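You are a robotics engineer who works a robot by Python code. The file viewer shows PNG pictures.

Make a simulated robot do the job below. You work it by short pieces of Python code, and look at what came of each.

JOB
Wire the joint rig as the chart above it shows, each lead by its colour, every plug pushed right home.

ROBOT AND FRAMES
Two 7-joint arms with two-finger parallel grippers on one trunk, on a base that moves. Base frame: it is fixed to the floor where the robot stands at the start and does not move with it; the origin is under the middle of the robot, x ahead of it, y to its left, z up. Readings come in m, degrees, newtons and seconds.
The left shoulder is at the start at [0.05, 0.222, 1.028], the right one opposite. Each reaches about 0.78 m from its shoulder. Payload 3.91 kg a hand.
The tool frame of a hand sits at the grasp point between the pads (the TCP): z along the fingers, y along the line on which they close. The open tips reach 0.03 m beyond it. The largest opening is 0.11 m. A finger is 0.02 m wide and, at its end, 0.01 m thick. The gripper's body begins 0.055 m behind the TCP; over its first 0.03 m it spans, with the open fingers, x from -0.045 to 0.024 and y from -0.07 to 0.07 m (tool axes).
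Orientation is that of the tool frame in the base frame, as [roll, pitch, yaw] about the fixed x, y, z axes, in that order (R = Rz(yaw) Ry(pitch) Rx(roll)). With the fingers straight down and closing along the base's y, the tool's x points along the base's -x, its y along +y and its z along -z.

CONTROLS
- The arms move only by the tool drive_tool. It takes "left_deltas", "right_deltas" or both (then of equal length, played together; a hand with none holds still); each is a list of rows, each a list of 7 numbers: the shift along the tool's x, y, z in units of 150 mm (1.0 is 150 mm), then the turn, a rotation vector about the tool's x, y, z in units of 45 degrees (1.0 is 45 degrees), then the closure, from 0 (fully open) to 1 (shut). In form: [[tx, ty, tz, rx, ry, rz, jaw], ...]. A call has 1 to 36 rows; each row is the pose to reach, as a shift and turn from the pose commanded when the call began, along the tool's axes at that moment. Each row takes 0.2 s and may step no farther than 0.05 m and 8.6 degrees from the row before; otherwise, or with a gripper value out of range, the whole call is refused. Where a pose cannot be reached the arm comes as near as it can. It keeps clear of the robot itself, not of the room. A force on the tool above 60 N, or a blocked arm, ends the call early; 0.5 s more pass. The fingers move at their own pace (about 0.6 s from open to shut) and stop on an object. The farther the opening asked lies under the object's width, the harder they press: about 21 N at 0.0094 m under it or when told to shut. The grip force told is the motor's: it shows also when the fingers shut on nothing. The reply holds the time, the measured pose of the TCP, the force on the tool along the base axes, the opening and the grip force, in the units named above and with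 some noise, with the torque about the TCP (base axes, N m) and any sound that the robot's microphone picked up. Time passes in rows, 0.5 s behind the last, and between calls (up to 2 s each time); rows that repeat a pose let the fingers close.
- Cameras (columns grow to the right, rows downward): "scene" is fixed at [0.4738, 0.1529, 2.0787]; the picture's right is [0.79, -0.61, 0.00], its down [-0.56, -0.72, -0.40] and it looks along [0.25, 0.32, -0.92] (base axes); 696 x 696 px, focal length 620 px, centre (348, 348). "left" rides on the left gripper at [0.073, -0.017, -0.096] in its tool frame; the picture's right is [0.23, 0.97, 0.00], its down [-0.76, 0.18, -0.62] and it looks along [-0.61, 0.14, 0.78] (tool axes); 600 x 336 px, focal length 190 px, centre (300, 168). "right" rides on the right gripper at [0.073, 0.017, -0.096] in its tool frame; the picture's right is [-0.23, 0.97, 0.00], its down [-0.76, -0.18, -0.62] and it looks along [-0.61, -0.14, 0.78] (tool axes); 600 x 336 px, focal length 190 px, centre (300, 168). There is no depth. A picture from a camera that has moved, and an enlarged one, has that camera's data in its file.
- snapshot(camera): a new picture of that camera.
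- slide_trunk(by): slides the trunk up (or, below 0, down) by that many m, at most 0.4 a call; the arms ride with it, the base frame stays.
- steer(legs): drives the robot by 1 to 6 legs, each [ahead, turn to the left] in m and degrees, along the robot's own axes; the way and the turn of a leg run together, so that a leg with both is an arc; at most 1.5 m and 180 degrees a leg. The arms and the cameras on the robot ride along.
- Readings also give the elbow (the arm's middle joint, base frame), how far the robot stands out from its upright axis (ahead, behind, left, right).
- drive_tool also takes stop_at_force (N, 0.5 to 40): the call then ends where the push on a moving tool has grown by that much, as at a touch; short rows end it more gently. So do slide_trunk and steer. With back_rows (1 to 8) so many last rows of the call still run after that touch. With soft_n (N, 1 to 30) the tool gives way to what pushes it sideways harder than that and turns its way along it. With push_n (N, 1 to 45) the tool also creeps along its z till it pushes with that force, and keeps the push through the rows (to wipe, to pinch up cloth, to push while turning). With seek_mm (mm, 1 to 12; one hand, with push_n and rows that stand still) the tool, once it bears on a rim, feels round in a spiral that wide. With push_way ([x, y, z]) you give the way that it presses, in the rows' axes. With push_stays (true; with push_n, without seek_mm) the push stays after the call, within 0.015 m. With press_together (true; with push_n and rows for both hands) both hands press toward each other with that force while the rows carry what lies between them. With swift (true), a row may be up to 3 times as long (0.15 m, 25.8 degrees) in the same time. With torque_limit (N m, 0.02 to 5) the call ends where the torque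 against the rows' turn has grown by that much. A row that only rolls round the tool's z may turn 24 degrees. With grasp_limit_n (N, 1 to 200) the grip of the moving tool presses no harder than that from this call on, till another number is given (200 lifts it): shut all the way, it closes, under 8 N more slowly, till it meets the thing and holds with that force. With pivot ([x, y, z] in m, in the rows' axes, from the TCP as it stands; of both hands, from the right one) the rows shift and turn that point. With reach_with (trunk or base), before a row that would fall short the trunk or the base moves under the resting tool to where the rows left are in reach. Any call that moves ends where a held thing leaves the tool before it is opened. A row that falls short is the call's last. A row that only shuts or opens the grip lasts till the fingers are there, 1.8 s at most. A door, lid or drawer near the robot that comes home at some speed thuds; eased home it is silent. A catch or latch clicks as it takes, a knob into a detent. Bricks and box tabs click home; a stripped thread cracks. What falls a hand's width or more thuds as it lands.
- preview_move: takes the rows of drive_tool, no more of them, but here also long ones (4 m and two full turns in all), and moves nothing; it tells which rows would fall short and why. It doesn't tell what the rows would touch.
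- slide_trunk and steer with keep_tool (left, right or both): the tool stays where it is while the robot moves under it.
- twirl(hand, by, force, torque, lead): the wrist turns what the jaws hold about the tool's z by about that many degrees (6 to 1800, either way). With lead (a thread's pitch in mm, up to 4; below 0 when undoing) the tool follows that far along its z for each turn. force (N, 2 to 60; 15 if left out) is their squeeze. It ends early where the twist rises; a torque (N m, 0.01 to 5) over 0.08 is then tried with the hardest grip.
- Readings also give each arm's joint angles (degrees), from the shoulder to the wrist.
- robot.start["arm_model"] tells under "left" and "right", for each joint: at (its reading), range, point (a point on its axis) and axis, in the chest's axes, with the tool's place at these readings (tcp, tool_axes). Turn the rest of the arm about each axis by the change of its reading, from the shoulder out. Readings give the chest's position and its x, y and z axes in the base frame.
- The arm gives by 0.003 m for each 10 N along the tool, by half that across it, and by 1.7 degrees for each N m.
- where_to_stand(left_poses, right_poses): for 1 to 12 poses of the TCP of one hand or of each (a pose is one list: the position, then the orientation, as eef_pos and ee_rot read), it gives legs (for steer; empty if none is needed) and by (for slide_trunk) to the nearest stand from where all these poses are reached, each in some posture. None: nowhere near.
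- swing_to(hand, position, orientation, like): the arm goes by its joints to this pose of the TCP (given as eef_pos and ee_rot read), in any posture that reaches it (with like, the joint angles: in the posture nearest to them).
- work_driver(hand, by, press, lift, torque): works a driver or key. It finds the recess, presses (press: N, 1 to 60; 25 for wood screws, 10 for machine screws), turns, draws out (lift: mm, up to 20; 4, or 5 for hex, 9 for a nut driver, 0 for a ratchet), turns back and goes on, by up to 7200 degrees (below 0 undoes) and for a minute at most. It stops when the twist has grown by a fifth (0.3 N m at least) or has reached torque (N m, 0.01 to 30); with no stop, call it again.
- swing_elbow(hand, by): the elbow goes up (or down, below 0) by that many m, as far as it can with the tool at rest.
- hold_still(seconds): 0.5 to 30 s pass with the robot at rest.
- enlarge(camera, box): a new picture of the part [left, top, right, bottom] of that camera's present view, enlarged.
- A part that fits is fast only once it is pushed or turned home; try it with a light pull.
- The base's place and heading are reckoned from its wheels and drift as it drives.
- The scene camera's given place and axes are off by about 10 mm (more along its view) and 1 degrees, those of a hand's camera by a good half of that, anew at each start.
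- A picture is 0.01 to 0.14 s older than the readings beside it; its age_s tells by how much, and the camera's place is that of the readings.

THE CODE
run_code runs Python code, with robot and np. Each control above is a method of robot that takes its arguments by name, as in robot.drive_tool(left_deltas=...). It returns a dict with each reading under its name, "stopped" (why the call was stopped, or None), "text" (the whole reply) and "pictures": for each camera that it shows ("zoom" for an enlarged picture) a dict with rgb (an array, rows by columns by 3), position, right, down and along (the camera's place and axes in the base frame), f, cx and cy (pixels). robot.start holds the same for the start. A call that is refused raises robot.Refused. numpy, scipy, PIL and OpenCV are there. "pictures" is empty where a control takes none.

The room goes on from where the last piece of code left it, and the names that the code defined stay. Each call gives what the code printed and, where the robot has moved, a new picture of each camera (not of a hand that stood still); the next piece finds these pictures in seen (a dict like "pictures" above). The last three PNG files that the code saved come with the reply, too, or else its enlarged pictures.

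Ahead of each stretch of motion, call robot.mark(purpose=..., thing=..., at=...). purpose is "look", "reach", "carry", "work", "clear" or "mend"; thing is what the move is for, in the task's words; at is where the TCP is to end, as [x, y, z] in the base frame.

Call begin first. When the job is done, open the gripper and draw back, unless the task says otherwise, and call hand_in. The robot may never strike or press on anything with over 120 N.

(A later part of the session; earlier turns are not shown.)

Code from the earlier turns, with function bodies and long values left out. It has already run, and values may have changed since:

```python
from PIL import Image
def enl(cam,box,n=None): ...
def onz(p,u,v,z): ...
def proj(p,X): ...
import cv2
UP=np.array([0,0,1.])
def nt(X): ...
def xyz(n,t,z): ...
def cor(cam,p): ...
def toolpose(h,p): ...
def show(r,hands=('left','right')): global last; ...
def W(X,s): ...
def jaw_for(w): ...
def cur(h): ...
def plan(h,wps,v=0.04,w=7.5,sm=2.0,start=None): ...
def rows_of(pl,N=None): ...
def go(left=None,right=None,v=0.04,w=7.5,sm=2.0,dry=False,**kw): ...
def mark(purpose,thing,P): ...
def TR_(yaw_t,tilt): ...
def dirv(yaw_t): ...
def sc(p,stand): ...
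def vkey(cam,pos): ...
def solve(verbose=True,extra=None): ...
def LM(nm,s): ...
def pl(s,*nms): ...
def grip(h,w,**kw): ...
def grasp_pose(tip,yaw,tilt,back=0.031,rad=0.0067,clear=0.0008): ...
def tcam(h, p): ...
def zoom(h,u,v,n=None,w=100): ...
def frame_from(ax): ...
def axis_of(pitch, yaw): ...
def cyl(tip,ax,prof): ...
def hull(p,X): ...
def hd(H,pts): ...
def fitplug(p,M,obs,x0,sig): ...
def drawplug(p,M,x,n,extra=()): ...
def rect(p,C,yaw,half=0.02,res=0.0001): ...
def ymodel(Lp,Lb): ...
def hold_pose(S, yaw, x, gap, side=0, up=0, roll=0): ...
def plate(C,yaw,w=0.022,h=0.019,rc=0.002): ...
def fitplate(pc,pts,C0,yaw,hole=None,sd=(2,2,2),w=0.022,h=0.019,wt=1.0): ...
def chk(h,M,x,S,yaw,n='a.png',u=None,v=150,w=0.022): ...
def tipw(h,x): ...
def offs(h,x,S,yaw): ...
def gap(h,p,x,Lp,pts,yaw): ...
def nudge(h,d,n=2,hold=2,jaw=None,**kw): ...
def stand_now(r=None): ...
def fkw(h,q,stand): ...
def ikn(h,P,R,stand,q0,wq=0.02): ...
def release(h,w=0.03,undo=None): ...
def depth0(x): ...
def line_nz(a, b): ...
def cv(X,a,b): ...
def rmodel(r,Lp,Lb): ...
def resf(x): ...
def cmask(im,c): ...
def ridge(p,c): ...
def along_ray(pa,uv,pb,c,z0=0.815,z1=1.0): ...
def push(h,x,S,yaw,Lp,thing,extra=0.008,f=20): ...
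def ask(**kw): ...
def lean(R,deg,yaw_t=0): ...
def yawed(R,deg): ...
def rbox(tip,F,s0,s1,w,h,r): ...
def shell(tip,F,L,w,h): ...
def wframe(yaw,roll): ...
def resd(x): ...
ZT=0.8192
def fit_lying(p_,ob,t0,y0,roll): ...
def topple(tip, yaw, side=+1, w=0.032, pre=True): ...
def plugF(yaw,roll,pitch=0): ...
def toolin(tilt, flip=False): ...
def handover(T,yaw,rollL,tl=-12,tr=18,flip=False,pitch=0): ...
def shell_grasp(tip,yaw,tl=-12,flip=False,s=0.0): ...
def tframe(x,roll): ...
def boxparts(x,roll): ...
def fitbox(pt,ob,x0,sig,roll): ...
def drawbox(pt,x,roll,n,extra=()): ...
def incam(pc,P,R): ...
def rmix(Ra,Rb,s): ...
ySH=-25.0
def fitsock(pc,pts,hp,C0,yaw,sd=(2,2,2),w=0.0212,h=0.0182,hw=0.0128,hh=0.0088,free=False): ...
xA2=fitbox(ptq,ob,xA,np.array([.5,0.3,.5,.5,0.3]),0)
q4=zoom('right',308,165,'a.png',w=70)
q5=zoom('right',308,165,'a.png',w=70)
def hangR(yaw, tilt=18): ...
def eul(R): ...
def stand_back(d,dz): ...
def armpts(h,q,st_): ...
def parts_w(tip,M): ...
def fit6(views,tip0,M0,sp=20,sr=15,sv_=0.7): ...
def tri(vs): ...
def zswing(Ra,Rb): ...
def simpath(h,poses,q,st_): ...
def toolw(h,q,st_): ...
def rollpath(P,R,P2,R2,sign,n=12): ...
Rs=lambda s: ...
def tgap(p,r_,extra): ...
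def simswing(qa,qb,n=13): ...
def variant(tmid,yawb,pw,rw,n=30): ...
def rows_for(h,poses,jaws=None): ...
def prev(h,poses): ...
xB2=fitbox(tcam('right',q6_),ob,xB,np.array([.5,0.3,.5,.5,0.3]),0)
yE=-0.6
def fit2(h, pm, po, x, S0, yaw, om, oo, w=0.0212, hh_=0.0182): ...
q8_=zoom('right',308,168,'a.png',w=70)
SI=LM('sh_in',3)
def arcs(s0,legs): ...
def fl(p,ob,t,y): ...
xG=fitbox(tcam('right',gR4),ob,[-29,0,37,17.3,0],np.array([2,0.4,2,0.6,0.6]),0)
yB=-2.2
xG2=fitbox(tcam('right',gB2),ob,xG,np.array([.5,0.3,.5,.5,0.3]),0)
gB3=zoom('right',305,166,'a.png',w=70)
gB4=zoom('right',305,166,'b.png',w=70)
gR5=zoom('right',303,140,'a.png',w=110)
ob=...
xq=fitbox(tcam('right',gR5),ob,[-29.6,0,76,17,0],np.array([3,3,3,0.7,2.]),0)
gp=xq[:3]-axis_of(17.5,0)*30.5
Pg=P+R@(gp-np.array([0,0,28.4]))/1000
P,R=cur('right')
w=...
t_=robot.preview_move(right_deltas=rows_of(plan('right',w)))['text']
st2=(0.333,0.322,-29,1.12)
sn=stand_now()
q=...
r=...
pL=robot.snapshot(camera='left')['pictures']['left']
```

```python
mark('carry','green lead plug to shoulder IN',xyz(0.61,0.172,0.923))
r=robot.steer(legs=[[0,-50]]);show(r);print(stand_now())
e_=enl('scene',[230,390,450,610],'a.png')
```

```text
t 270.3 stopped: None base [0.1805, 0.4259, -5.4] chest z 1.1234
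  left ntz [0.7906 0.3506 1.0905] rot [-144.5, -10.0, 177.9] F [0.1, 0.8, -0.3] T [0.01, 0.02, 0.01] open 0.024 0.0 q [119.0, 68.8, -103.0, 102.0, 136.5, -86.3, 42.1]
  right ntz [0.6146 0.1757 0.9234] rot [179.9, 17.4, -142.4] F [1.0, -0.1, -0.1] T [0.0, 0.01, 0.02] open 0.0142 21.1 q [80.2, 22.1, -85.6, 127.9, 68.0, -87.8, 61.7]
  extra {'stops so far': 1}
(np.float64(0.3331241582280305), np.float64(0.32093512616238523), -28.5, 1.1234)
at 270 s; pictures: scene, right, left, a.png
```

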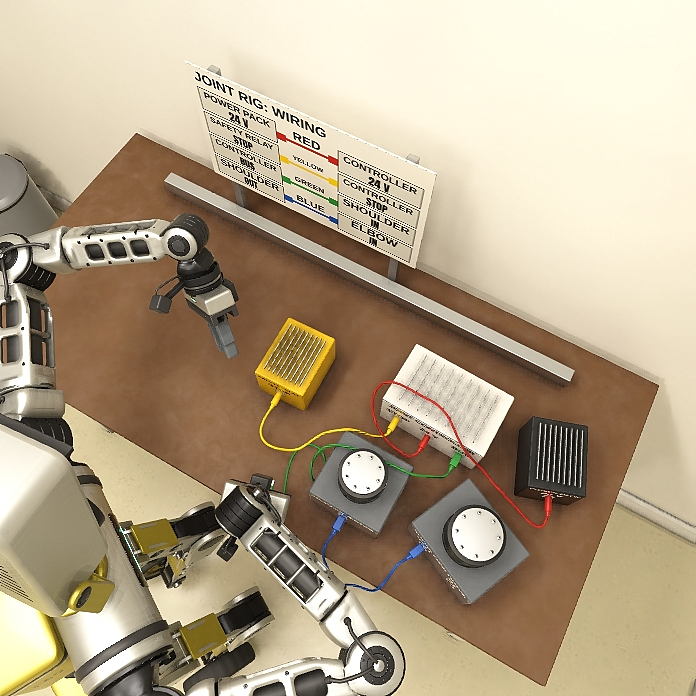

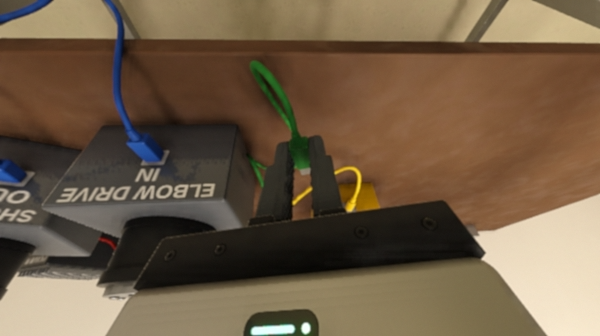

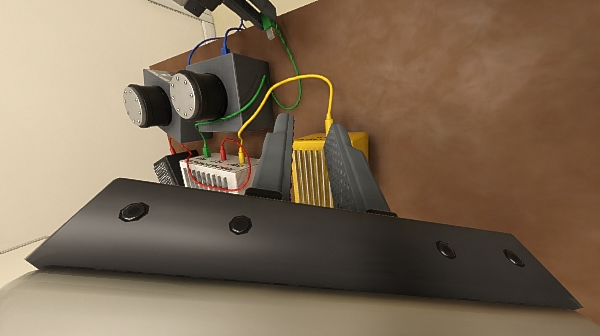

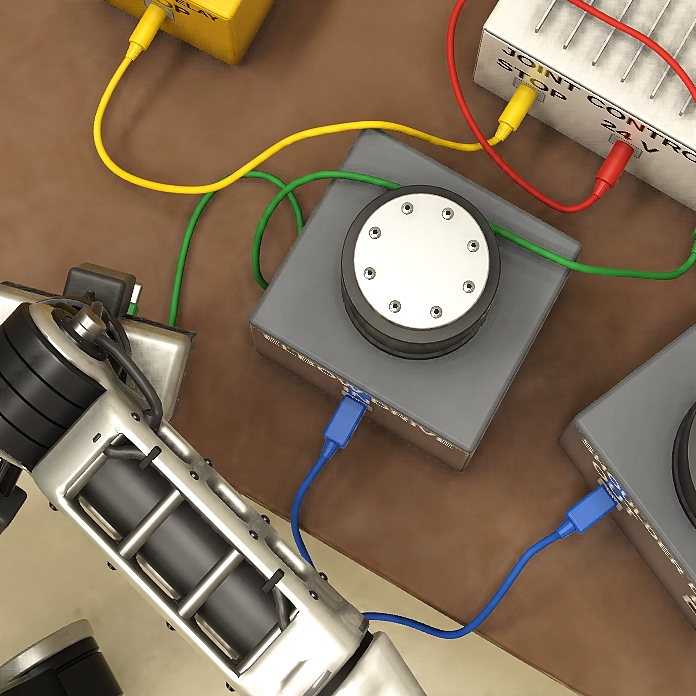

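```python
w=[(xyz(0.605,0.11,0.975),TR_(6,17),None),(xyz(0.59,0.0,0.99),TR_(-8,17),None),(xyz(0.582,-0.11,0.965),TR_(-22,17),None)]
go(right=w,dry=True)
mark('carry','green lead plug to shoulder IN',w[-1][0])
r=go(right=w,v=0.03)
pp=robot.snapshot(camera='right')['pictures']['right'];uv=proj(cor('right',pp),SI);print(uv)
sI=zoom('right',uv[0]+25,uv[1],'a.png',w=140)
e_=enl('scene',[270,410,490,630],'b.png')
```

```text
10 every row is in reach
t 273.4 stopped: None base [0.1805, 0.4259, -5.4] chest z 1.1214
  right ntz [ 0.5816 -0.1091  0.9649] rot [-179.9, 17.2, -178.9] F [-0.7, 0.0, -0.4] T [0.01, -0.01, -0.01] open 0.0142 21.0 q [80.9, 66.6, -74.3, 121.7, 78.0, -86.6, 47.6]
  extra {"right joints allow a turn about the tool's z of": [120.0, -220.0], 'stops so far': 1}
   err right [-1.1144 -0.8176 -1.4018] [-0.086  -0.1129  0.0025]
[273.9047 158.9496]
at 273 s; pictures: scene, right, a.png, b.png
```

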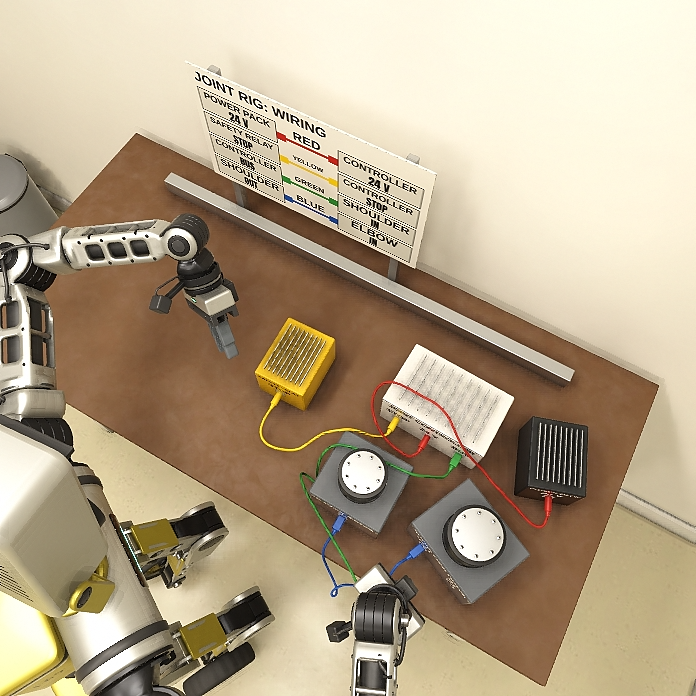

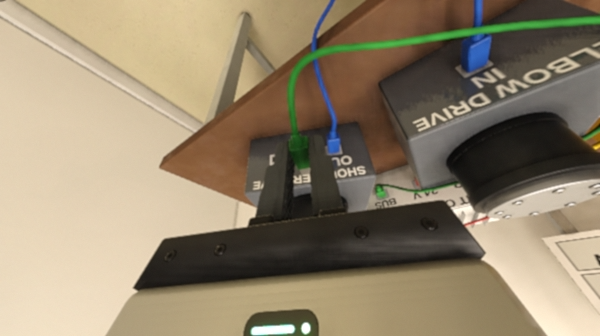

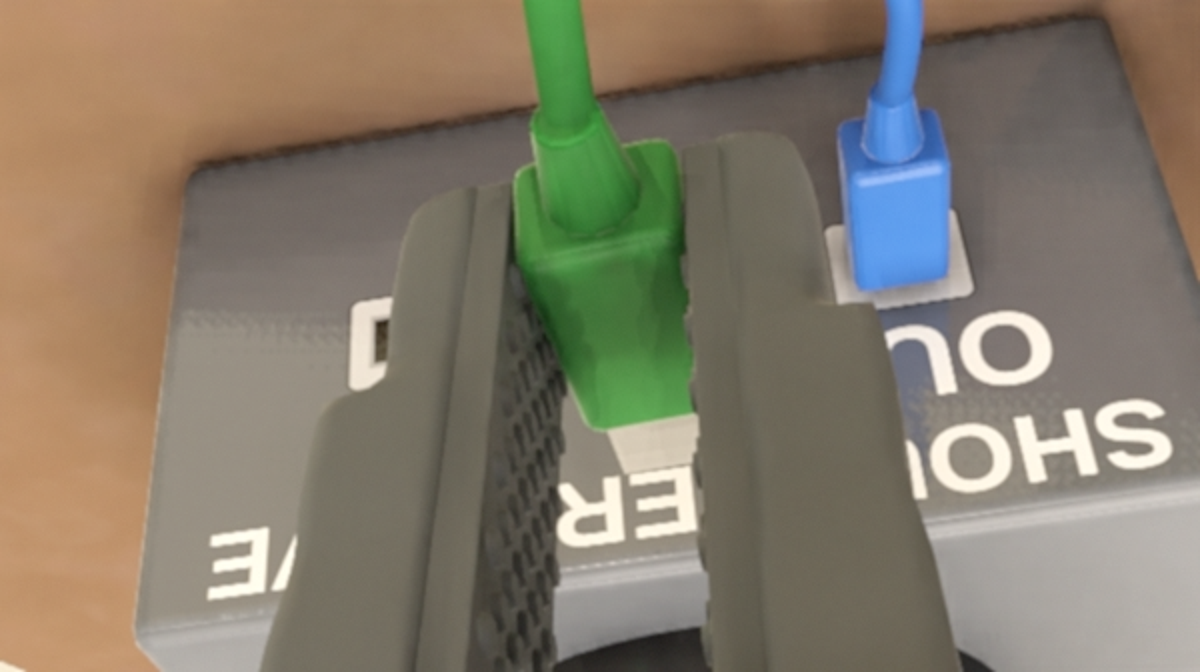

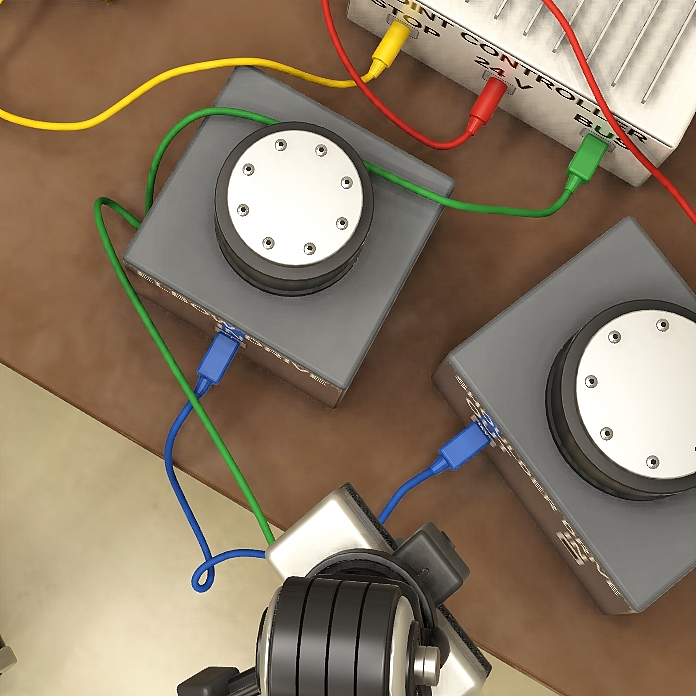

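```python
pc=cor('right',sI)
SO=LM('sh_out',3)
SO2=fitsock(pc,[(825,235),(831,270),(837,298),(880,308),(925,303),(965,296),(973,285),(964,248),(956,215),(832,227)],None,SO,ySH,sd=(4,4,0.7));print(nt(SO2-SO)*1000)
SI2=fitsock(pc,[(352,312),(350,350),(349,382),(360,389),(362,302),(388,297)],[(375,325),(375,355),(385,360),(385,319)],SI+(SO2-SO),ySH,sd=(2,2,0.7));print(nt(SI2-SI)*1000)
E=np.array([nt(onz(pc,u/2,v/2,ZT+0.002)) for u,v in[(205,168),(530,113),(620,98),(865,59),(1090,21)]]);print(np.degrees(np.arctan(-np.polyfit(E[:,1],E[:,0],1)[0])))
d=nt(SO2-SI2);print(np.degrees(np.arctan2(d[1],d[0]))-90)
ob={'body':np.array([(514,185),(519,262),(555,350),(588,422),(603,430),(650,422),(692,413),(678,158),(662,140),(525,168)])/2,'shell':np.array([(610,436),(626,473),(660,468),(690,463)])/2}
xH=fitbox(tcam('right',sI),ob,xG2,np.array([1,0.4,1,0.8,0.5]),0);print(depth0(xH))
```

```text
shift [0.6991 4.0001 0.082  0.     0.    ] sd [0.83 0.16 0.63 0.05 0.05] res [-0.3 -0.1  0.3  0.5 -0.4 -0.2  0.   0.1 -0.2 -0. ]
[2.3241 3.3298 0.082 ]
shift [ 0.1528  0.3248 -0.0091 -0.0002 -0.0019] sd [0.8  0.3  0.63 0.05 0.05] res [ 0.3 -0.  -0.2 -0.3  0.4  0.1 -0.2  0.2  0.7 -0.1]
[2.5999 3.5596 0.0729]
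-25.154699789531396
-24.938332569217607
fit [-29.8981  -0.171   37.6038  17.7261   0.2214] sd [0.46 0.16 0.53 0.51 0.26] res [-1.1 -0.3  0.2  1.   0.4  0.2  0.9 -0.8  0.7  0.8 -0.3 -0.  -0.2 -0.4]
28.0471398239686
at 273 s; pictures: none, as the robot has not moved
```

```python
P1,R1=hold_pose(SI2,ySH,xH,0.026,up=0.008,side=0.006);P2,R2=hold_pose(SI2,ySH,xH,0.009,side=0.002)
mark('carry','green lead plug to shoulder IN',P2)
r=go(right=[(P1,R1,None,0.025),(P2,R2,None,0.01)],sm=1.6)
sI2=zoom('right',305,172,'a.png',w=70)
e_=enl('scene',[270,410,490,630],'b.png')
```

```text
t 275.0 stopped: None base [0.1805, 0.4259, -5.4] chest z 1.1214
  right ntz [ 0.6078 -0.1684  0.8975] rot [-179.8, 17.7, 177.8] F [0.8, 0.7, -0.5] T [0.01, -0.04, 0.0] open 0.0142 21.1 q [73.1, 64.6, -77.5, 107.9, 70.7, -76.0, 41.0]
  extra {"right joints allow a turn about the tool's z of": [130.0, -210.0], 'stops so far': 1}
   err right [2.6569 2.1683 1.526 ] [-0.1029  0.1224 -0.1941]
at 275 s; pictures: scene, right, a.png, b.png
```

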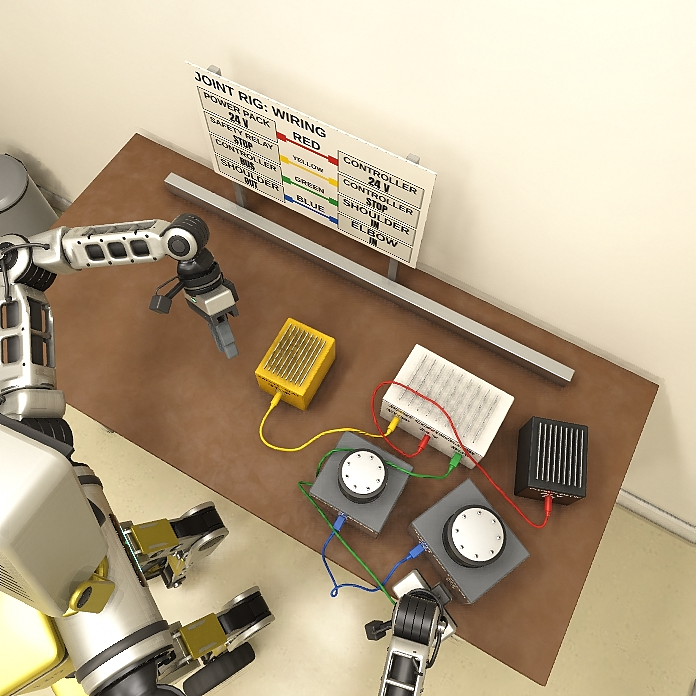

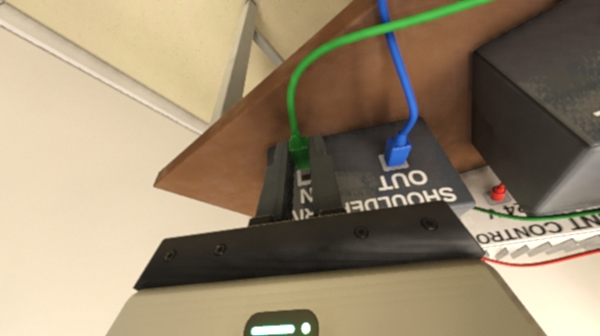

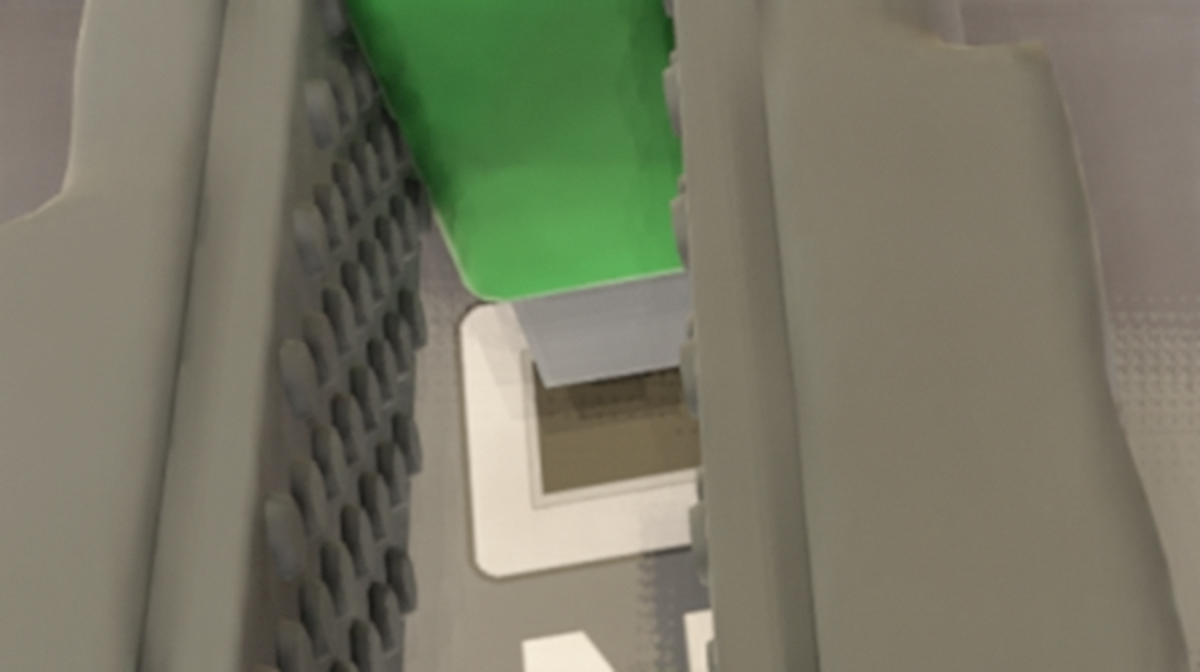

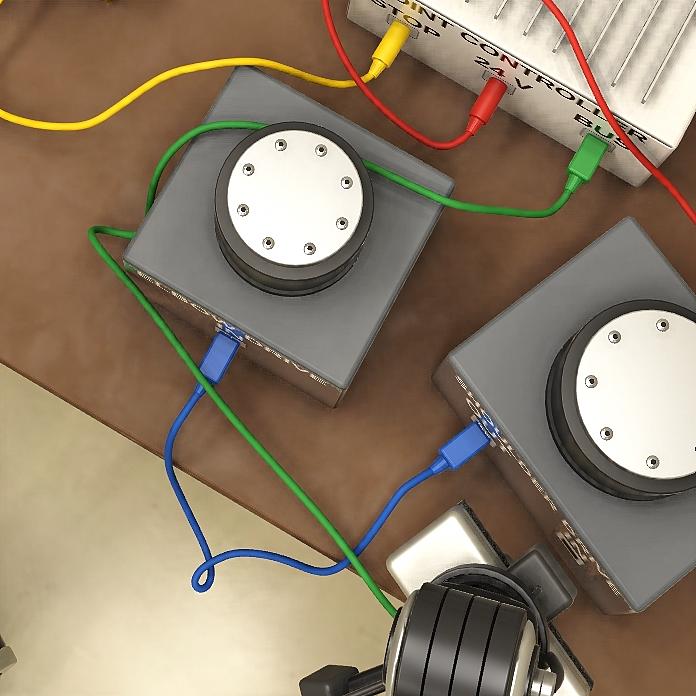

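```python
pc=cor('right',sI2)
SI3=fitsock(pc,[(461,330),(468,445),(475,555),(482,570),(500,576),(590,562),(688,545),(470,312),(490,303)],[(533,370),(538,430),(543,485),(555,492),(690,469)],SI2,ySH,sd=(1.5,2,1.0))
ob={'body':np.array([(350,15),(412,165),(465,280),(495,301),(590,285),(680,268)])/2,'shell':np.array([(514,308),(546,388),(615,377),(678,366)])/2}
xH2=fitbox(tcam('right',sI2),ob,xH,np.array([.5,0.3,.5,.5,0.3]),0)
offs('right',xH2,SI3,ySH);offs('right',xH2,SI2,ySH)
P,R=toolpose('right',sI2)
drawbox(tcam('right',sI2),xH2,0,'a.png',extra=[(plate(SI3,ySH,0.0212,0.0182)-P)@R,(plate(SI3,ySH,0.0128,0.0088,0.0001)-P)@R])
```

```text
shift [ 1.0287  2.8036  1.7588 -0.0068 -0.0107] sd [0.77 0.17 0.46 0.05 0.05] res [ 0.1  0.9  0.  -1.3 -0.7 -0.1  0.1 -0.7  0.   0.   0.1  0.5  0.6  0.5]
fit [-29.9147  -0.2415  37.4651  17.3142   0.2281] sd [0.31 0.1  0.37 0.33 0.18] res [ 0.4 -1.   0.5  0.6 -0.   0.3  0.3 -0.3 -0.4 -0.5]
tip-socket (along,side,up) mm [-8.6206  2.0292 -0.1774] axis yaw,pitch -0.18678121953354482 0.29311348108291224
tip-socket (along,side,up) mm [-7.592   4.8328  1.5814] axis yaw,pitch -0.18678121953354482 0.29311348108291224
at 275 s; pictures: a.png
```

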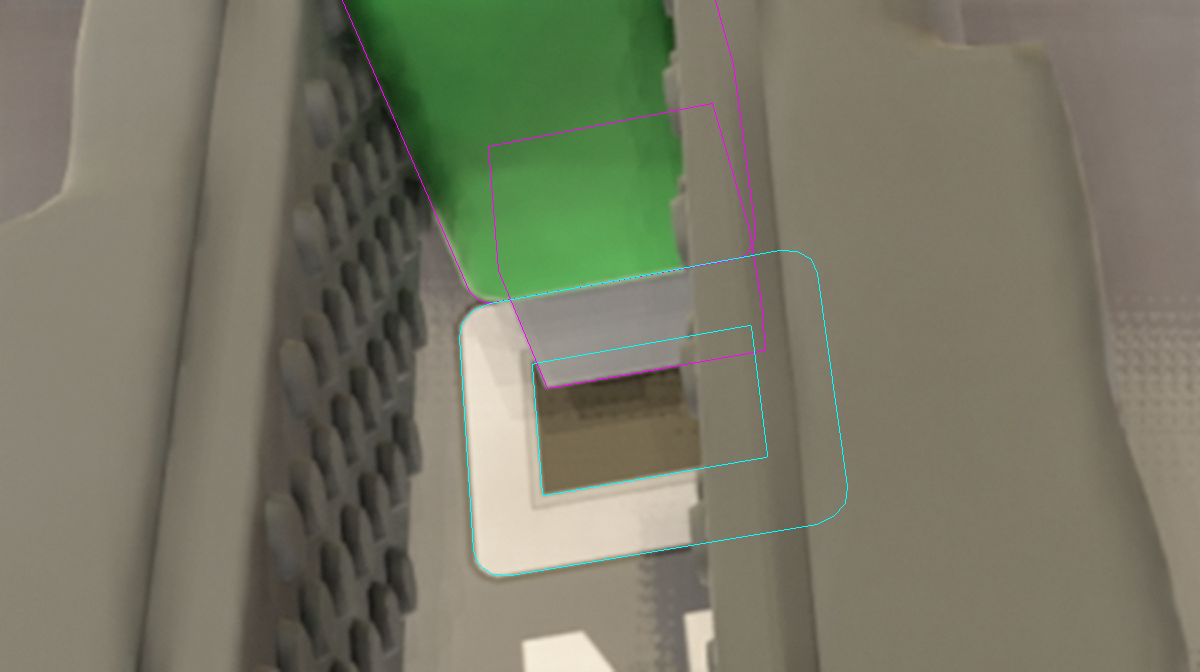

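```python
SI4=SI3+dirv(ySH)*0.0004-UP*0.00025
r=push('right',xH2,SI4,ySH,0.013,'green lead plug into shoulder IN',extra=0.0075,f=18)
sI3=zoom('right',305,166,'a.png',w=70)
```

```text
tip-socket (along,side,up) mm [-9.0206  2.0292  0.0726] axis yaw,pitch -0.18678121953354482 0.29311348108291224
t 278.1 stopped: None base [0.1806, 0.4259, -5.4] chest z 1.1226
  right ntz [ 0.6302 -0.1805  0.8958] rot [-179.6, 17.0, 177.6] F [-12.3, -0.4, -1.1] T [-0.04, 0.26, -0.07] open 0.0142 21.2 q [74.9, 60.3, -79.0, 100.6, 71.8, -76.1, 38.1]
  extra {"right joints allow a turn about the tool's z of": [140.0, -210.0], 'heard': 'snap', 'stops so far': 1}
   err right [-7.6649  1.4362 -2.726 ] [-0.13    0.8566 -0.0793]
F [-11.4707   4.4578  -1.1   ]
tip-socket (along,side,up) mm [12.5447 -2.0671 -3.3136] axis yaw,pitch -0.26649997967886146 -0.5580577188704877
at 278 s; pictures: scene, right, a.png
```

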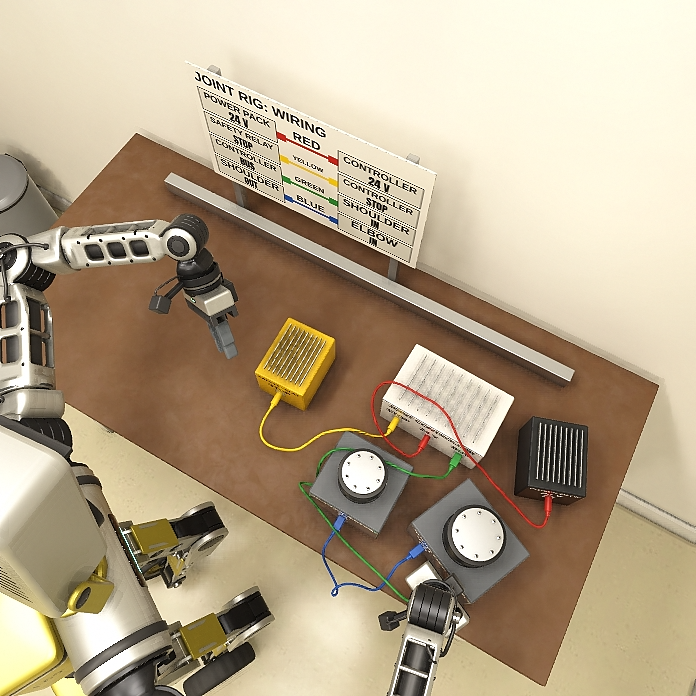

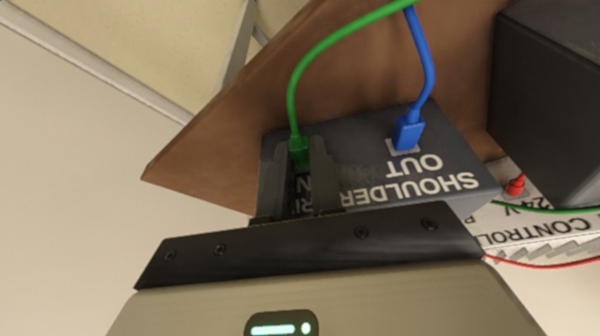

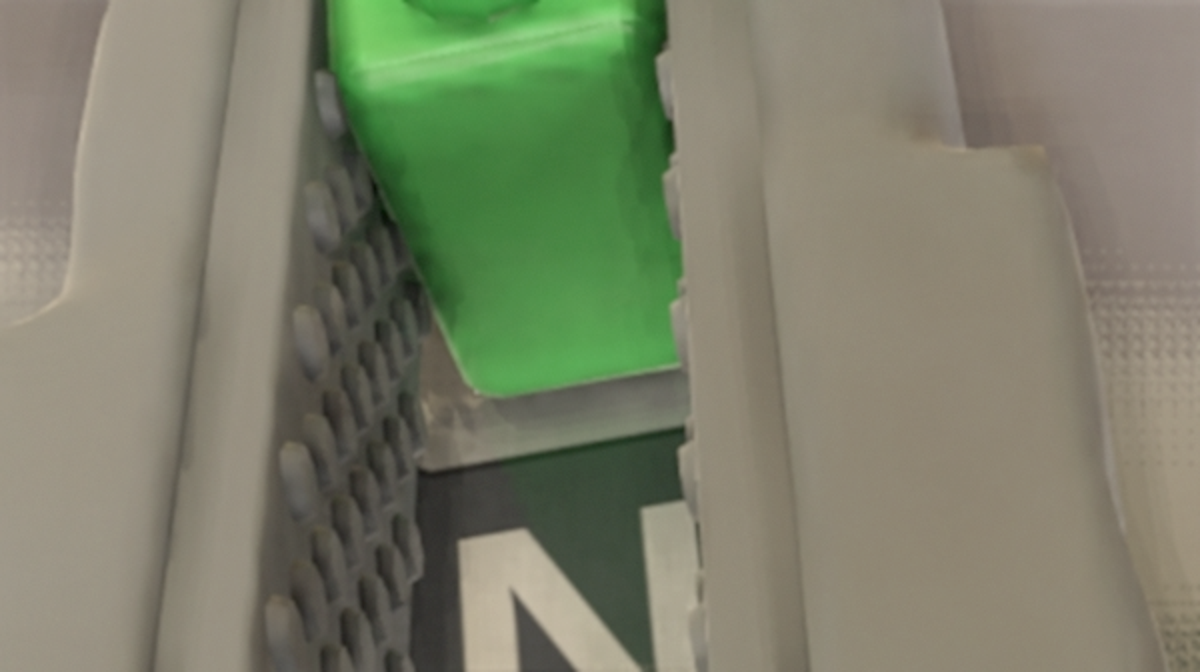

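```python
P,R=cur('right');mark('work','green lead plug in shoulder IN (light pull)',P)
r=nudge('right',-dirv(ySH)*0.0085,n=3,hold=2);print(nt(r['right_mean force']))
sI4=zoom('right',305,166,'a.png',w=70)
def stile(cs,n,w=40):
    ims=[enl('scene',[u-w/2,v-w/2,u+w/2,v+w/2])['rgb'].astype(np.uint8) for u,v in cs]
    ims=[cv2.resize((255*(im/255.)**0.8).astype(np.uint8),(400,400),interpolation=cv2.INTER_AREA) for im in ims]
    while len(ims)%4: ims.append(ims[0]*0)
    Image.fromarray(np.vstack([np.hstack(ims[i:i+4]) for i in range(0,len(ims),4)])).save(n)
stile([(278,396),(396,421),(427,439),(458,457),(549,499),(341,519),(420,548)],'b.png')
```

```text
t 279.3 stopped: None base [0.1807, 0.4259, -5.4] chest z 1.1225
  right ntz [ 0.6292 -0.1806  0.8958] rot [179.9, 18.0, 177.7] F [8.8, -0.7, -6.5] T [-0.03, -0.04, 0.0] open 0.0142 21.1 q [74.5, 61.4, -78.8, 102.1, 71.0, -74.8, 38.7]
  extra {'left_mean force': [-0.26, -0.22, -0.02], 'right_mean force': [8.14, -0.41, -6.56], "right joints allow a turn about the tool's z of": [130.0, -210.0], 'stops so far': 1}
[ 7.3265 -3.5708 -6.56  ]
at 279 s; pictures: scene, a.png, b.png
```

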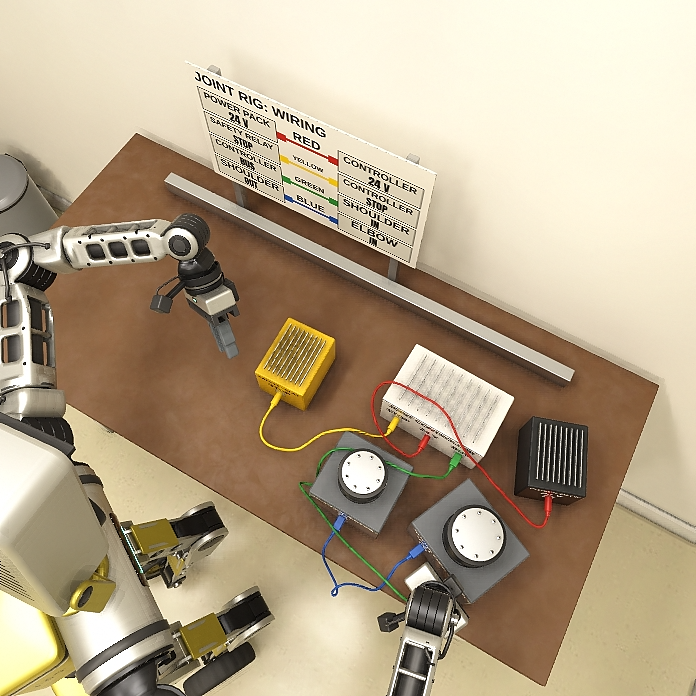

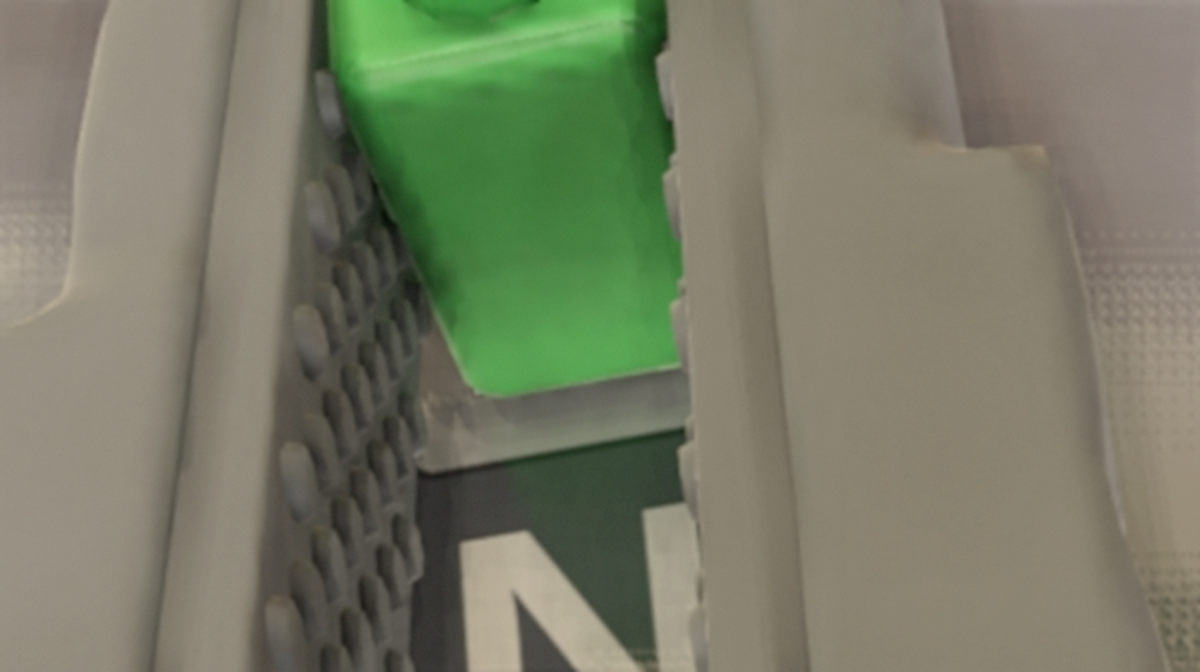

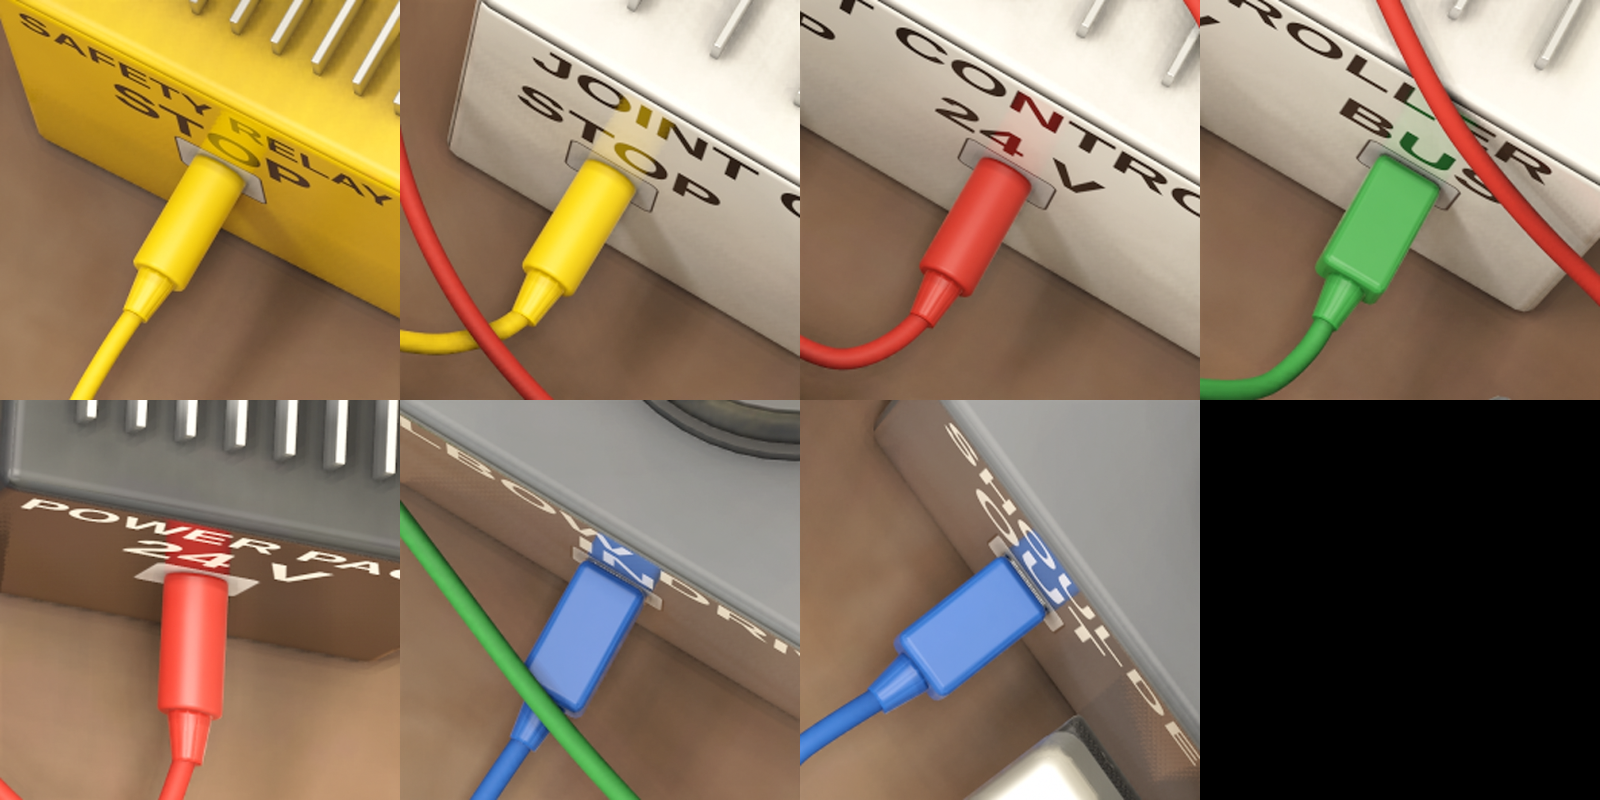

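```python
k1=enl('scene',[330,509,354,533],'a.png')
k2=enl('scene',[407,538,431,562],'b.png')
k3=zoom('right',404,138,'c.png',w=70)
```

```text
at 279 s; pictures: a.png, b.png, c.png
```

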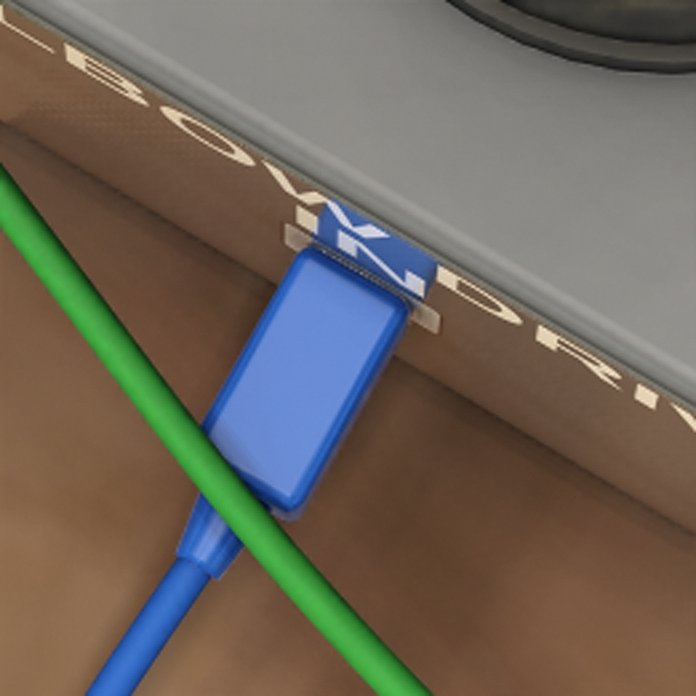

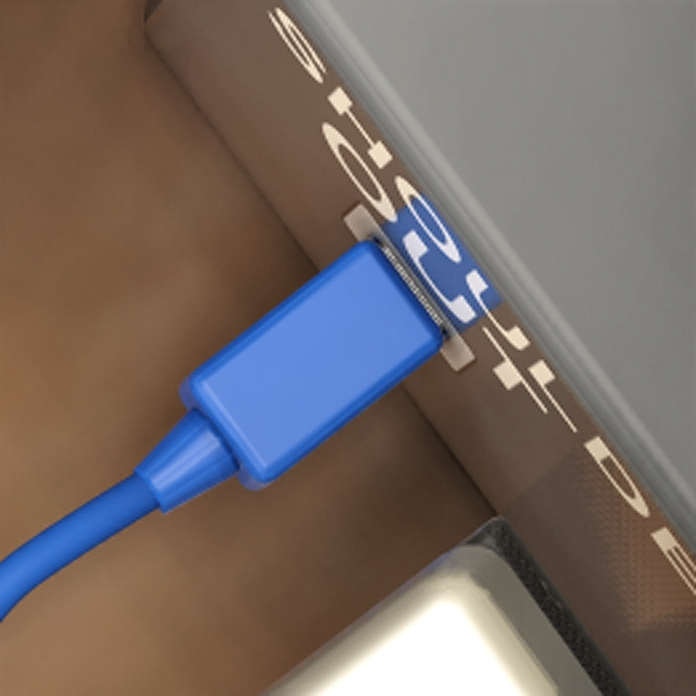

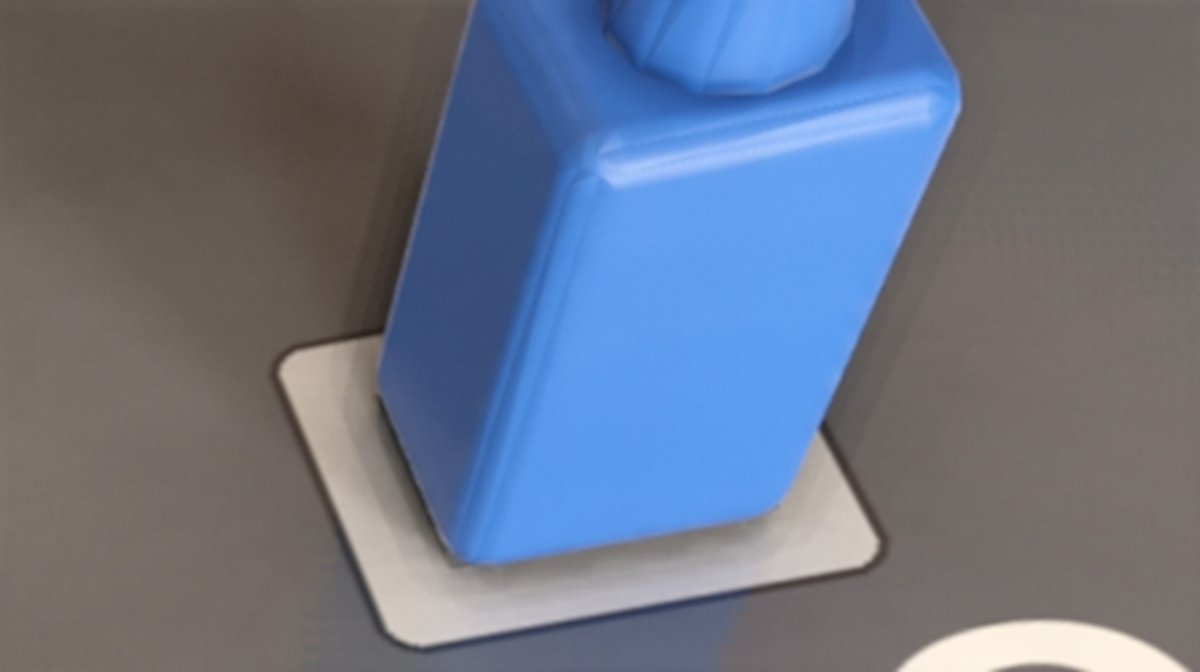

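```python
def seat(p,x,yaw,pts,w=0.0212,h=0.0182):
    P,R=toolpose('right',p);a=R@axis_of(x[3],x[4]);C0=P+R@x[:3]/1000-a*0.013
    return fitsock(cor('right',p),pts,None,C0,yaw,sd=(4,0.3,0.2),w=w,h=h)
print('along = gap between body and plate, mm')
print('sh OUT push/pull');seat(q4,xA2,ySH,[(390,534),(500,515),(620,494)]);seat(q5,xA2,ySH,[(390,536),(500,517),(620,496)])
print('elbow IN push');seat(q8_,xB2,yE,[(390,524),(500,506),(630,483)])
print('BUS push/pull');seat(gB3,xG2,yB,[(445,456),(560,436),(680,414)]);seat(gB4,xG2,yB,[(445,459),(560,439),(680,417)])
print('sh IN push/pull');seat(sI3,xH2,ySH,[(440,470),(560,448),(680,426)]);seat(sI4,xH2,ySH,[(440,473),(560,451),(680,429)])
now=robot.snapshot(camera='scene')['pictures']['scene']
a_=robot.start['pictures']['scene']['rgb'].astype(np.uint8);b_=now['rgb'].astype(np.uint8)
def flange(im,c):
    m=(im.astype(int).sum(2)>600).astype(np.uint8);m[:c[1]-32]=0;m[c[1]+32:]=0;m[:,:c[0]-32]=0;m[:,c[0]+32:]=0
    n,l,s,ce=cv2.connectedComponentsWithStats(m);k=1+np.argmax(s[1:,4]);return ce[k]+0.5
ps=sc(now,3)
for nm,c0,c1 in(('elbow',(375,453),(363,471)),('shoulder',(478,534),(478,534))):
    f0,f1=flange(a_,c0),flange(b_,c1);print(nm,'moved mm',nt(onz(ps,*f1,0.983)-onz(ps,*f0,0.983))*1000)
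Image.fromarray(((a_.astype(int)+b_)//2).astype(np.uint8)[280:640,230:620]).resize((1170,1080),Image.BICUBIC).save('a.png')
```

```text
along = gap between body and plate, mm
sh OUT push/pull
shift [ 0.2932 -0.038   0.0066  0.      0.    ] sd [0.34 0.26 0.2  0.05 0.05] res [-0.2  0.   0.1]
shift [ 0.3269 -0.0035  0.0019  0.      0.    ] sd [0.35 0.26 0.2  0.05 0.05] res [-0.   0.1 -0.1]
elbow IN push
shift [ 0.3637 -0.1189  0.0233  0.      0.    ] sd [0.44 0.26 0.2  0.05 0.05] res [-0.5  0.1  0.4]
BUS push/pull
shift [-0.4315 -0.064   0.0072  0.      0.    ] sd [0.31 0.28 0.2  0.05 0.05] res [-0.3 -0.2  0.5]
shift [-0.3462 -0.0401  0.0041  0.      0.    ] sd [0.33 0.26 0.2  0.05 0.05] res [-0.2 -0.1  0.2]
sh IN push/pull
shift [ 0.1373 -0.2016  0.0293  0.      0.    ] sd [0.32 0.26 0.2  0.05 0.05] res [-1.   0.3  0.6]
shift [ 0.2375 -0.2192  0.0327  0.      0.    ] sd [0.33 0.26 0.2  0.05 0.05] res [-1.1  0.3  0.6]
elbow moved mm [-41.2398   2.1535   0.    ]
shoulder moved mm [0.0212 0.0013 0.    ]
at 279 s; pictures: a.png
```

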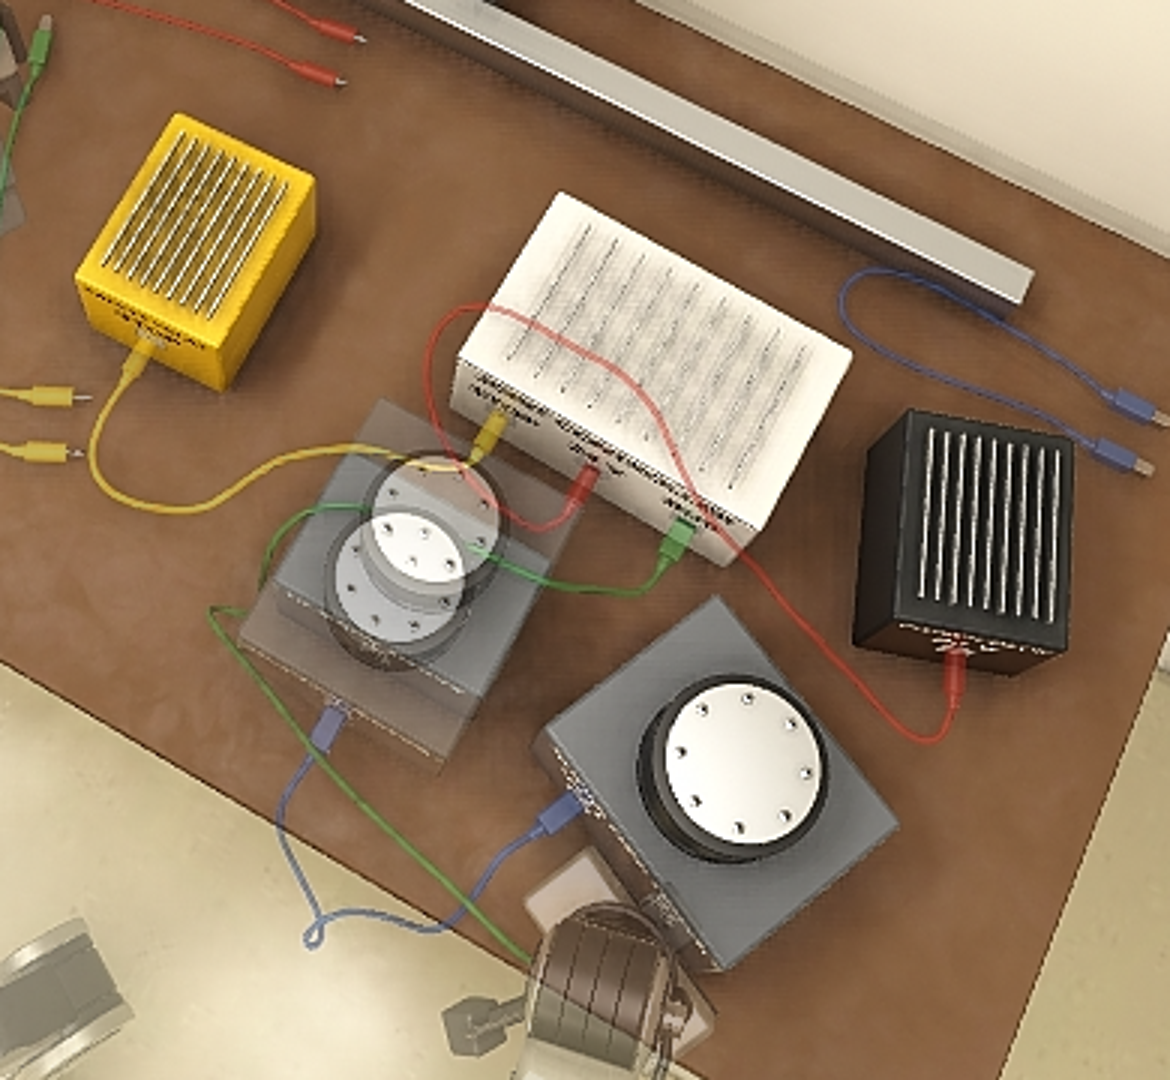

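```python
P,R=cur('right');PL,RL=cur('left')
Pe=xyz(0.555,-0.16,1.04)
wr=[(P+UP*0.05-dirv(ySH)*0.012,R,jaw_for(0.04),0.025),(Pe,R,0.0)]
wl=[(xyz(0.69,0.40,1.12),RL,0.0)]
go(right=wr,left=wl,dry=True)
mark('clear','green lead plug in shoulder IN',Pe)
release('right',0.034,dirv(ySH)*0.002-UP*0.0012)
r=go(right=wr,left=wl)
stile([(278,396),(396,421),(427,439),(458,457),(549,499),(341,519),(420,548),(447,585)],'a.png')
e_=enl('scene',[170,50,450,330],'b.png')
```

```text
8 every row is in reach
t 282.5 stopped: None base [0.1805, 0.4259, -5.4] chest z 1.123
  left ntz [0.6901 0.4022 1.119 ] rot [-144.6, -9.9, 178.2] F [0.3, -0.9, -1.2] T [-0.01, 0.0, 0.01] open 0.1097 0.1 q [125.8, 84.4, -94.6, 123.1, 141.2, -91.3, 56.5]
  right ntz [ 0.5557 -0.1597  1.0398] rot [-179.5, 17.9, 177.9] F [0.0, 0.7, -0.5] T [-0.01, 0.0, 0.01] open 0.11 0.0 q [87.1, 72.0, -66.9, 116.2, 86.1, -95.4, 39.7]
  extra {"left joints allow a turn about the tool's z of": [230.0, -110.0], "right joints allow a turn about the tool's z of": [130.0, -210.0], 'stops so far': 1}
   err left [0.7316 1.9031 0.6564] [-0.2341  0.0096  0.3805]
   err right [ 0.028  -0.3058 -0.672 ] [-0.419   0.0377  0.0335]
at 283 s; pictures: scene, right, left, a.png, b.png
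```

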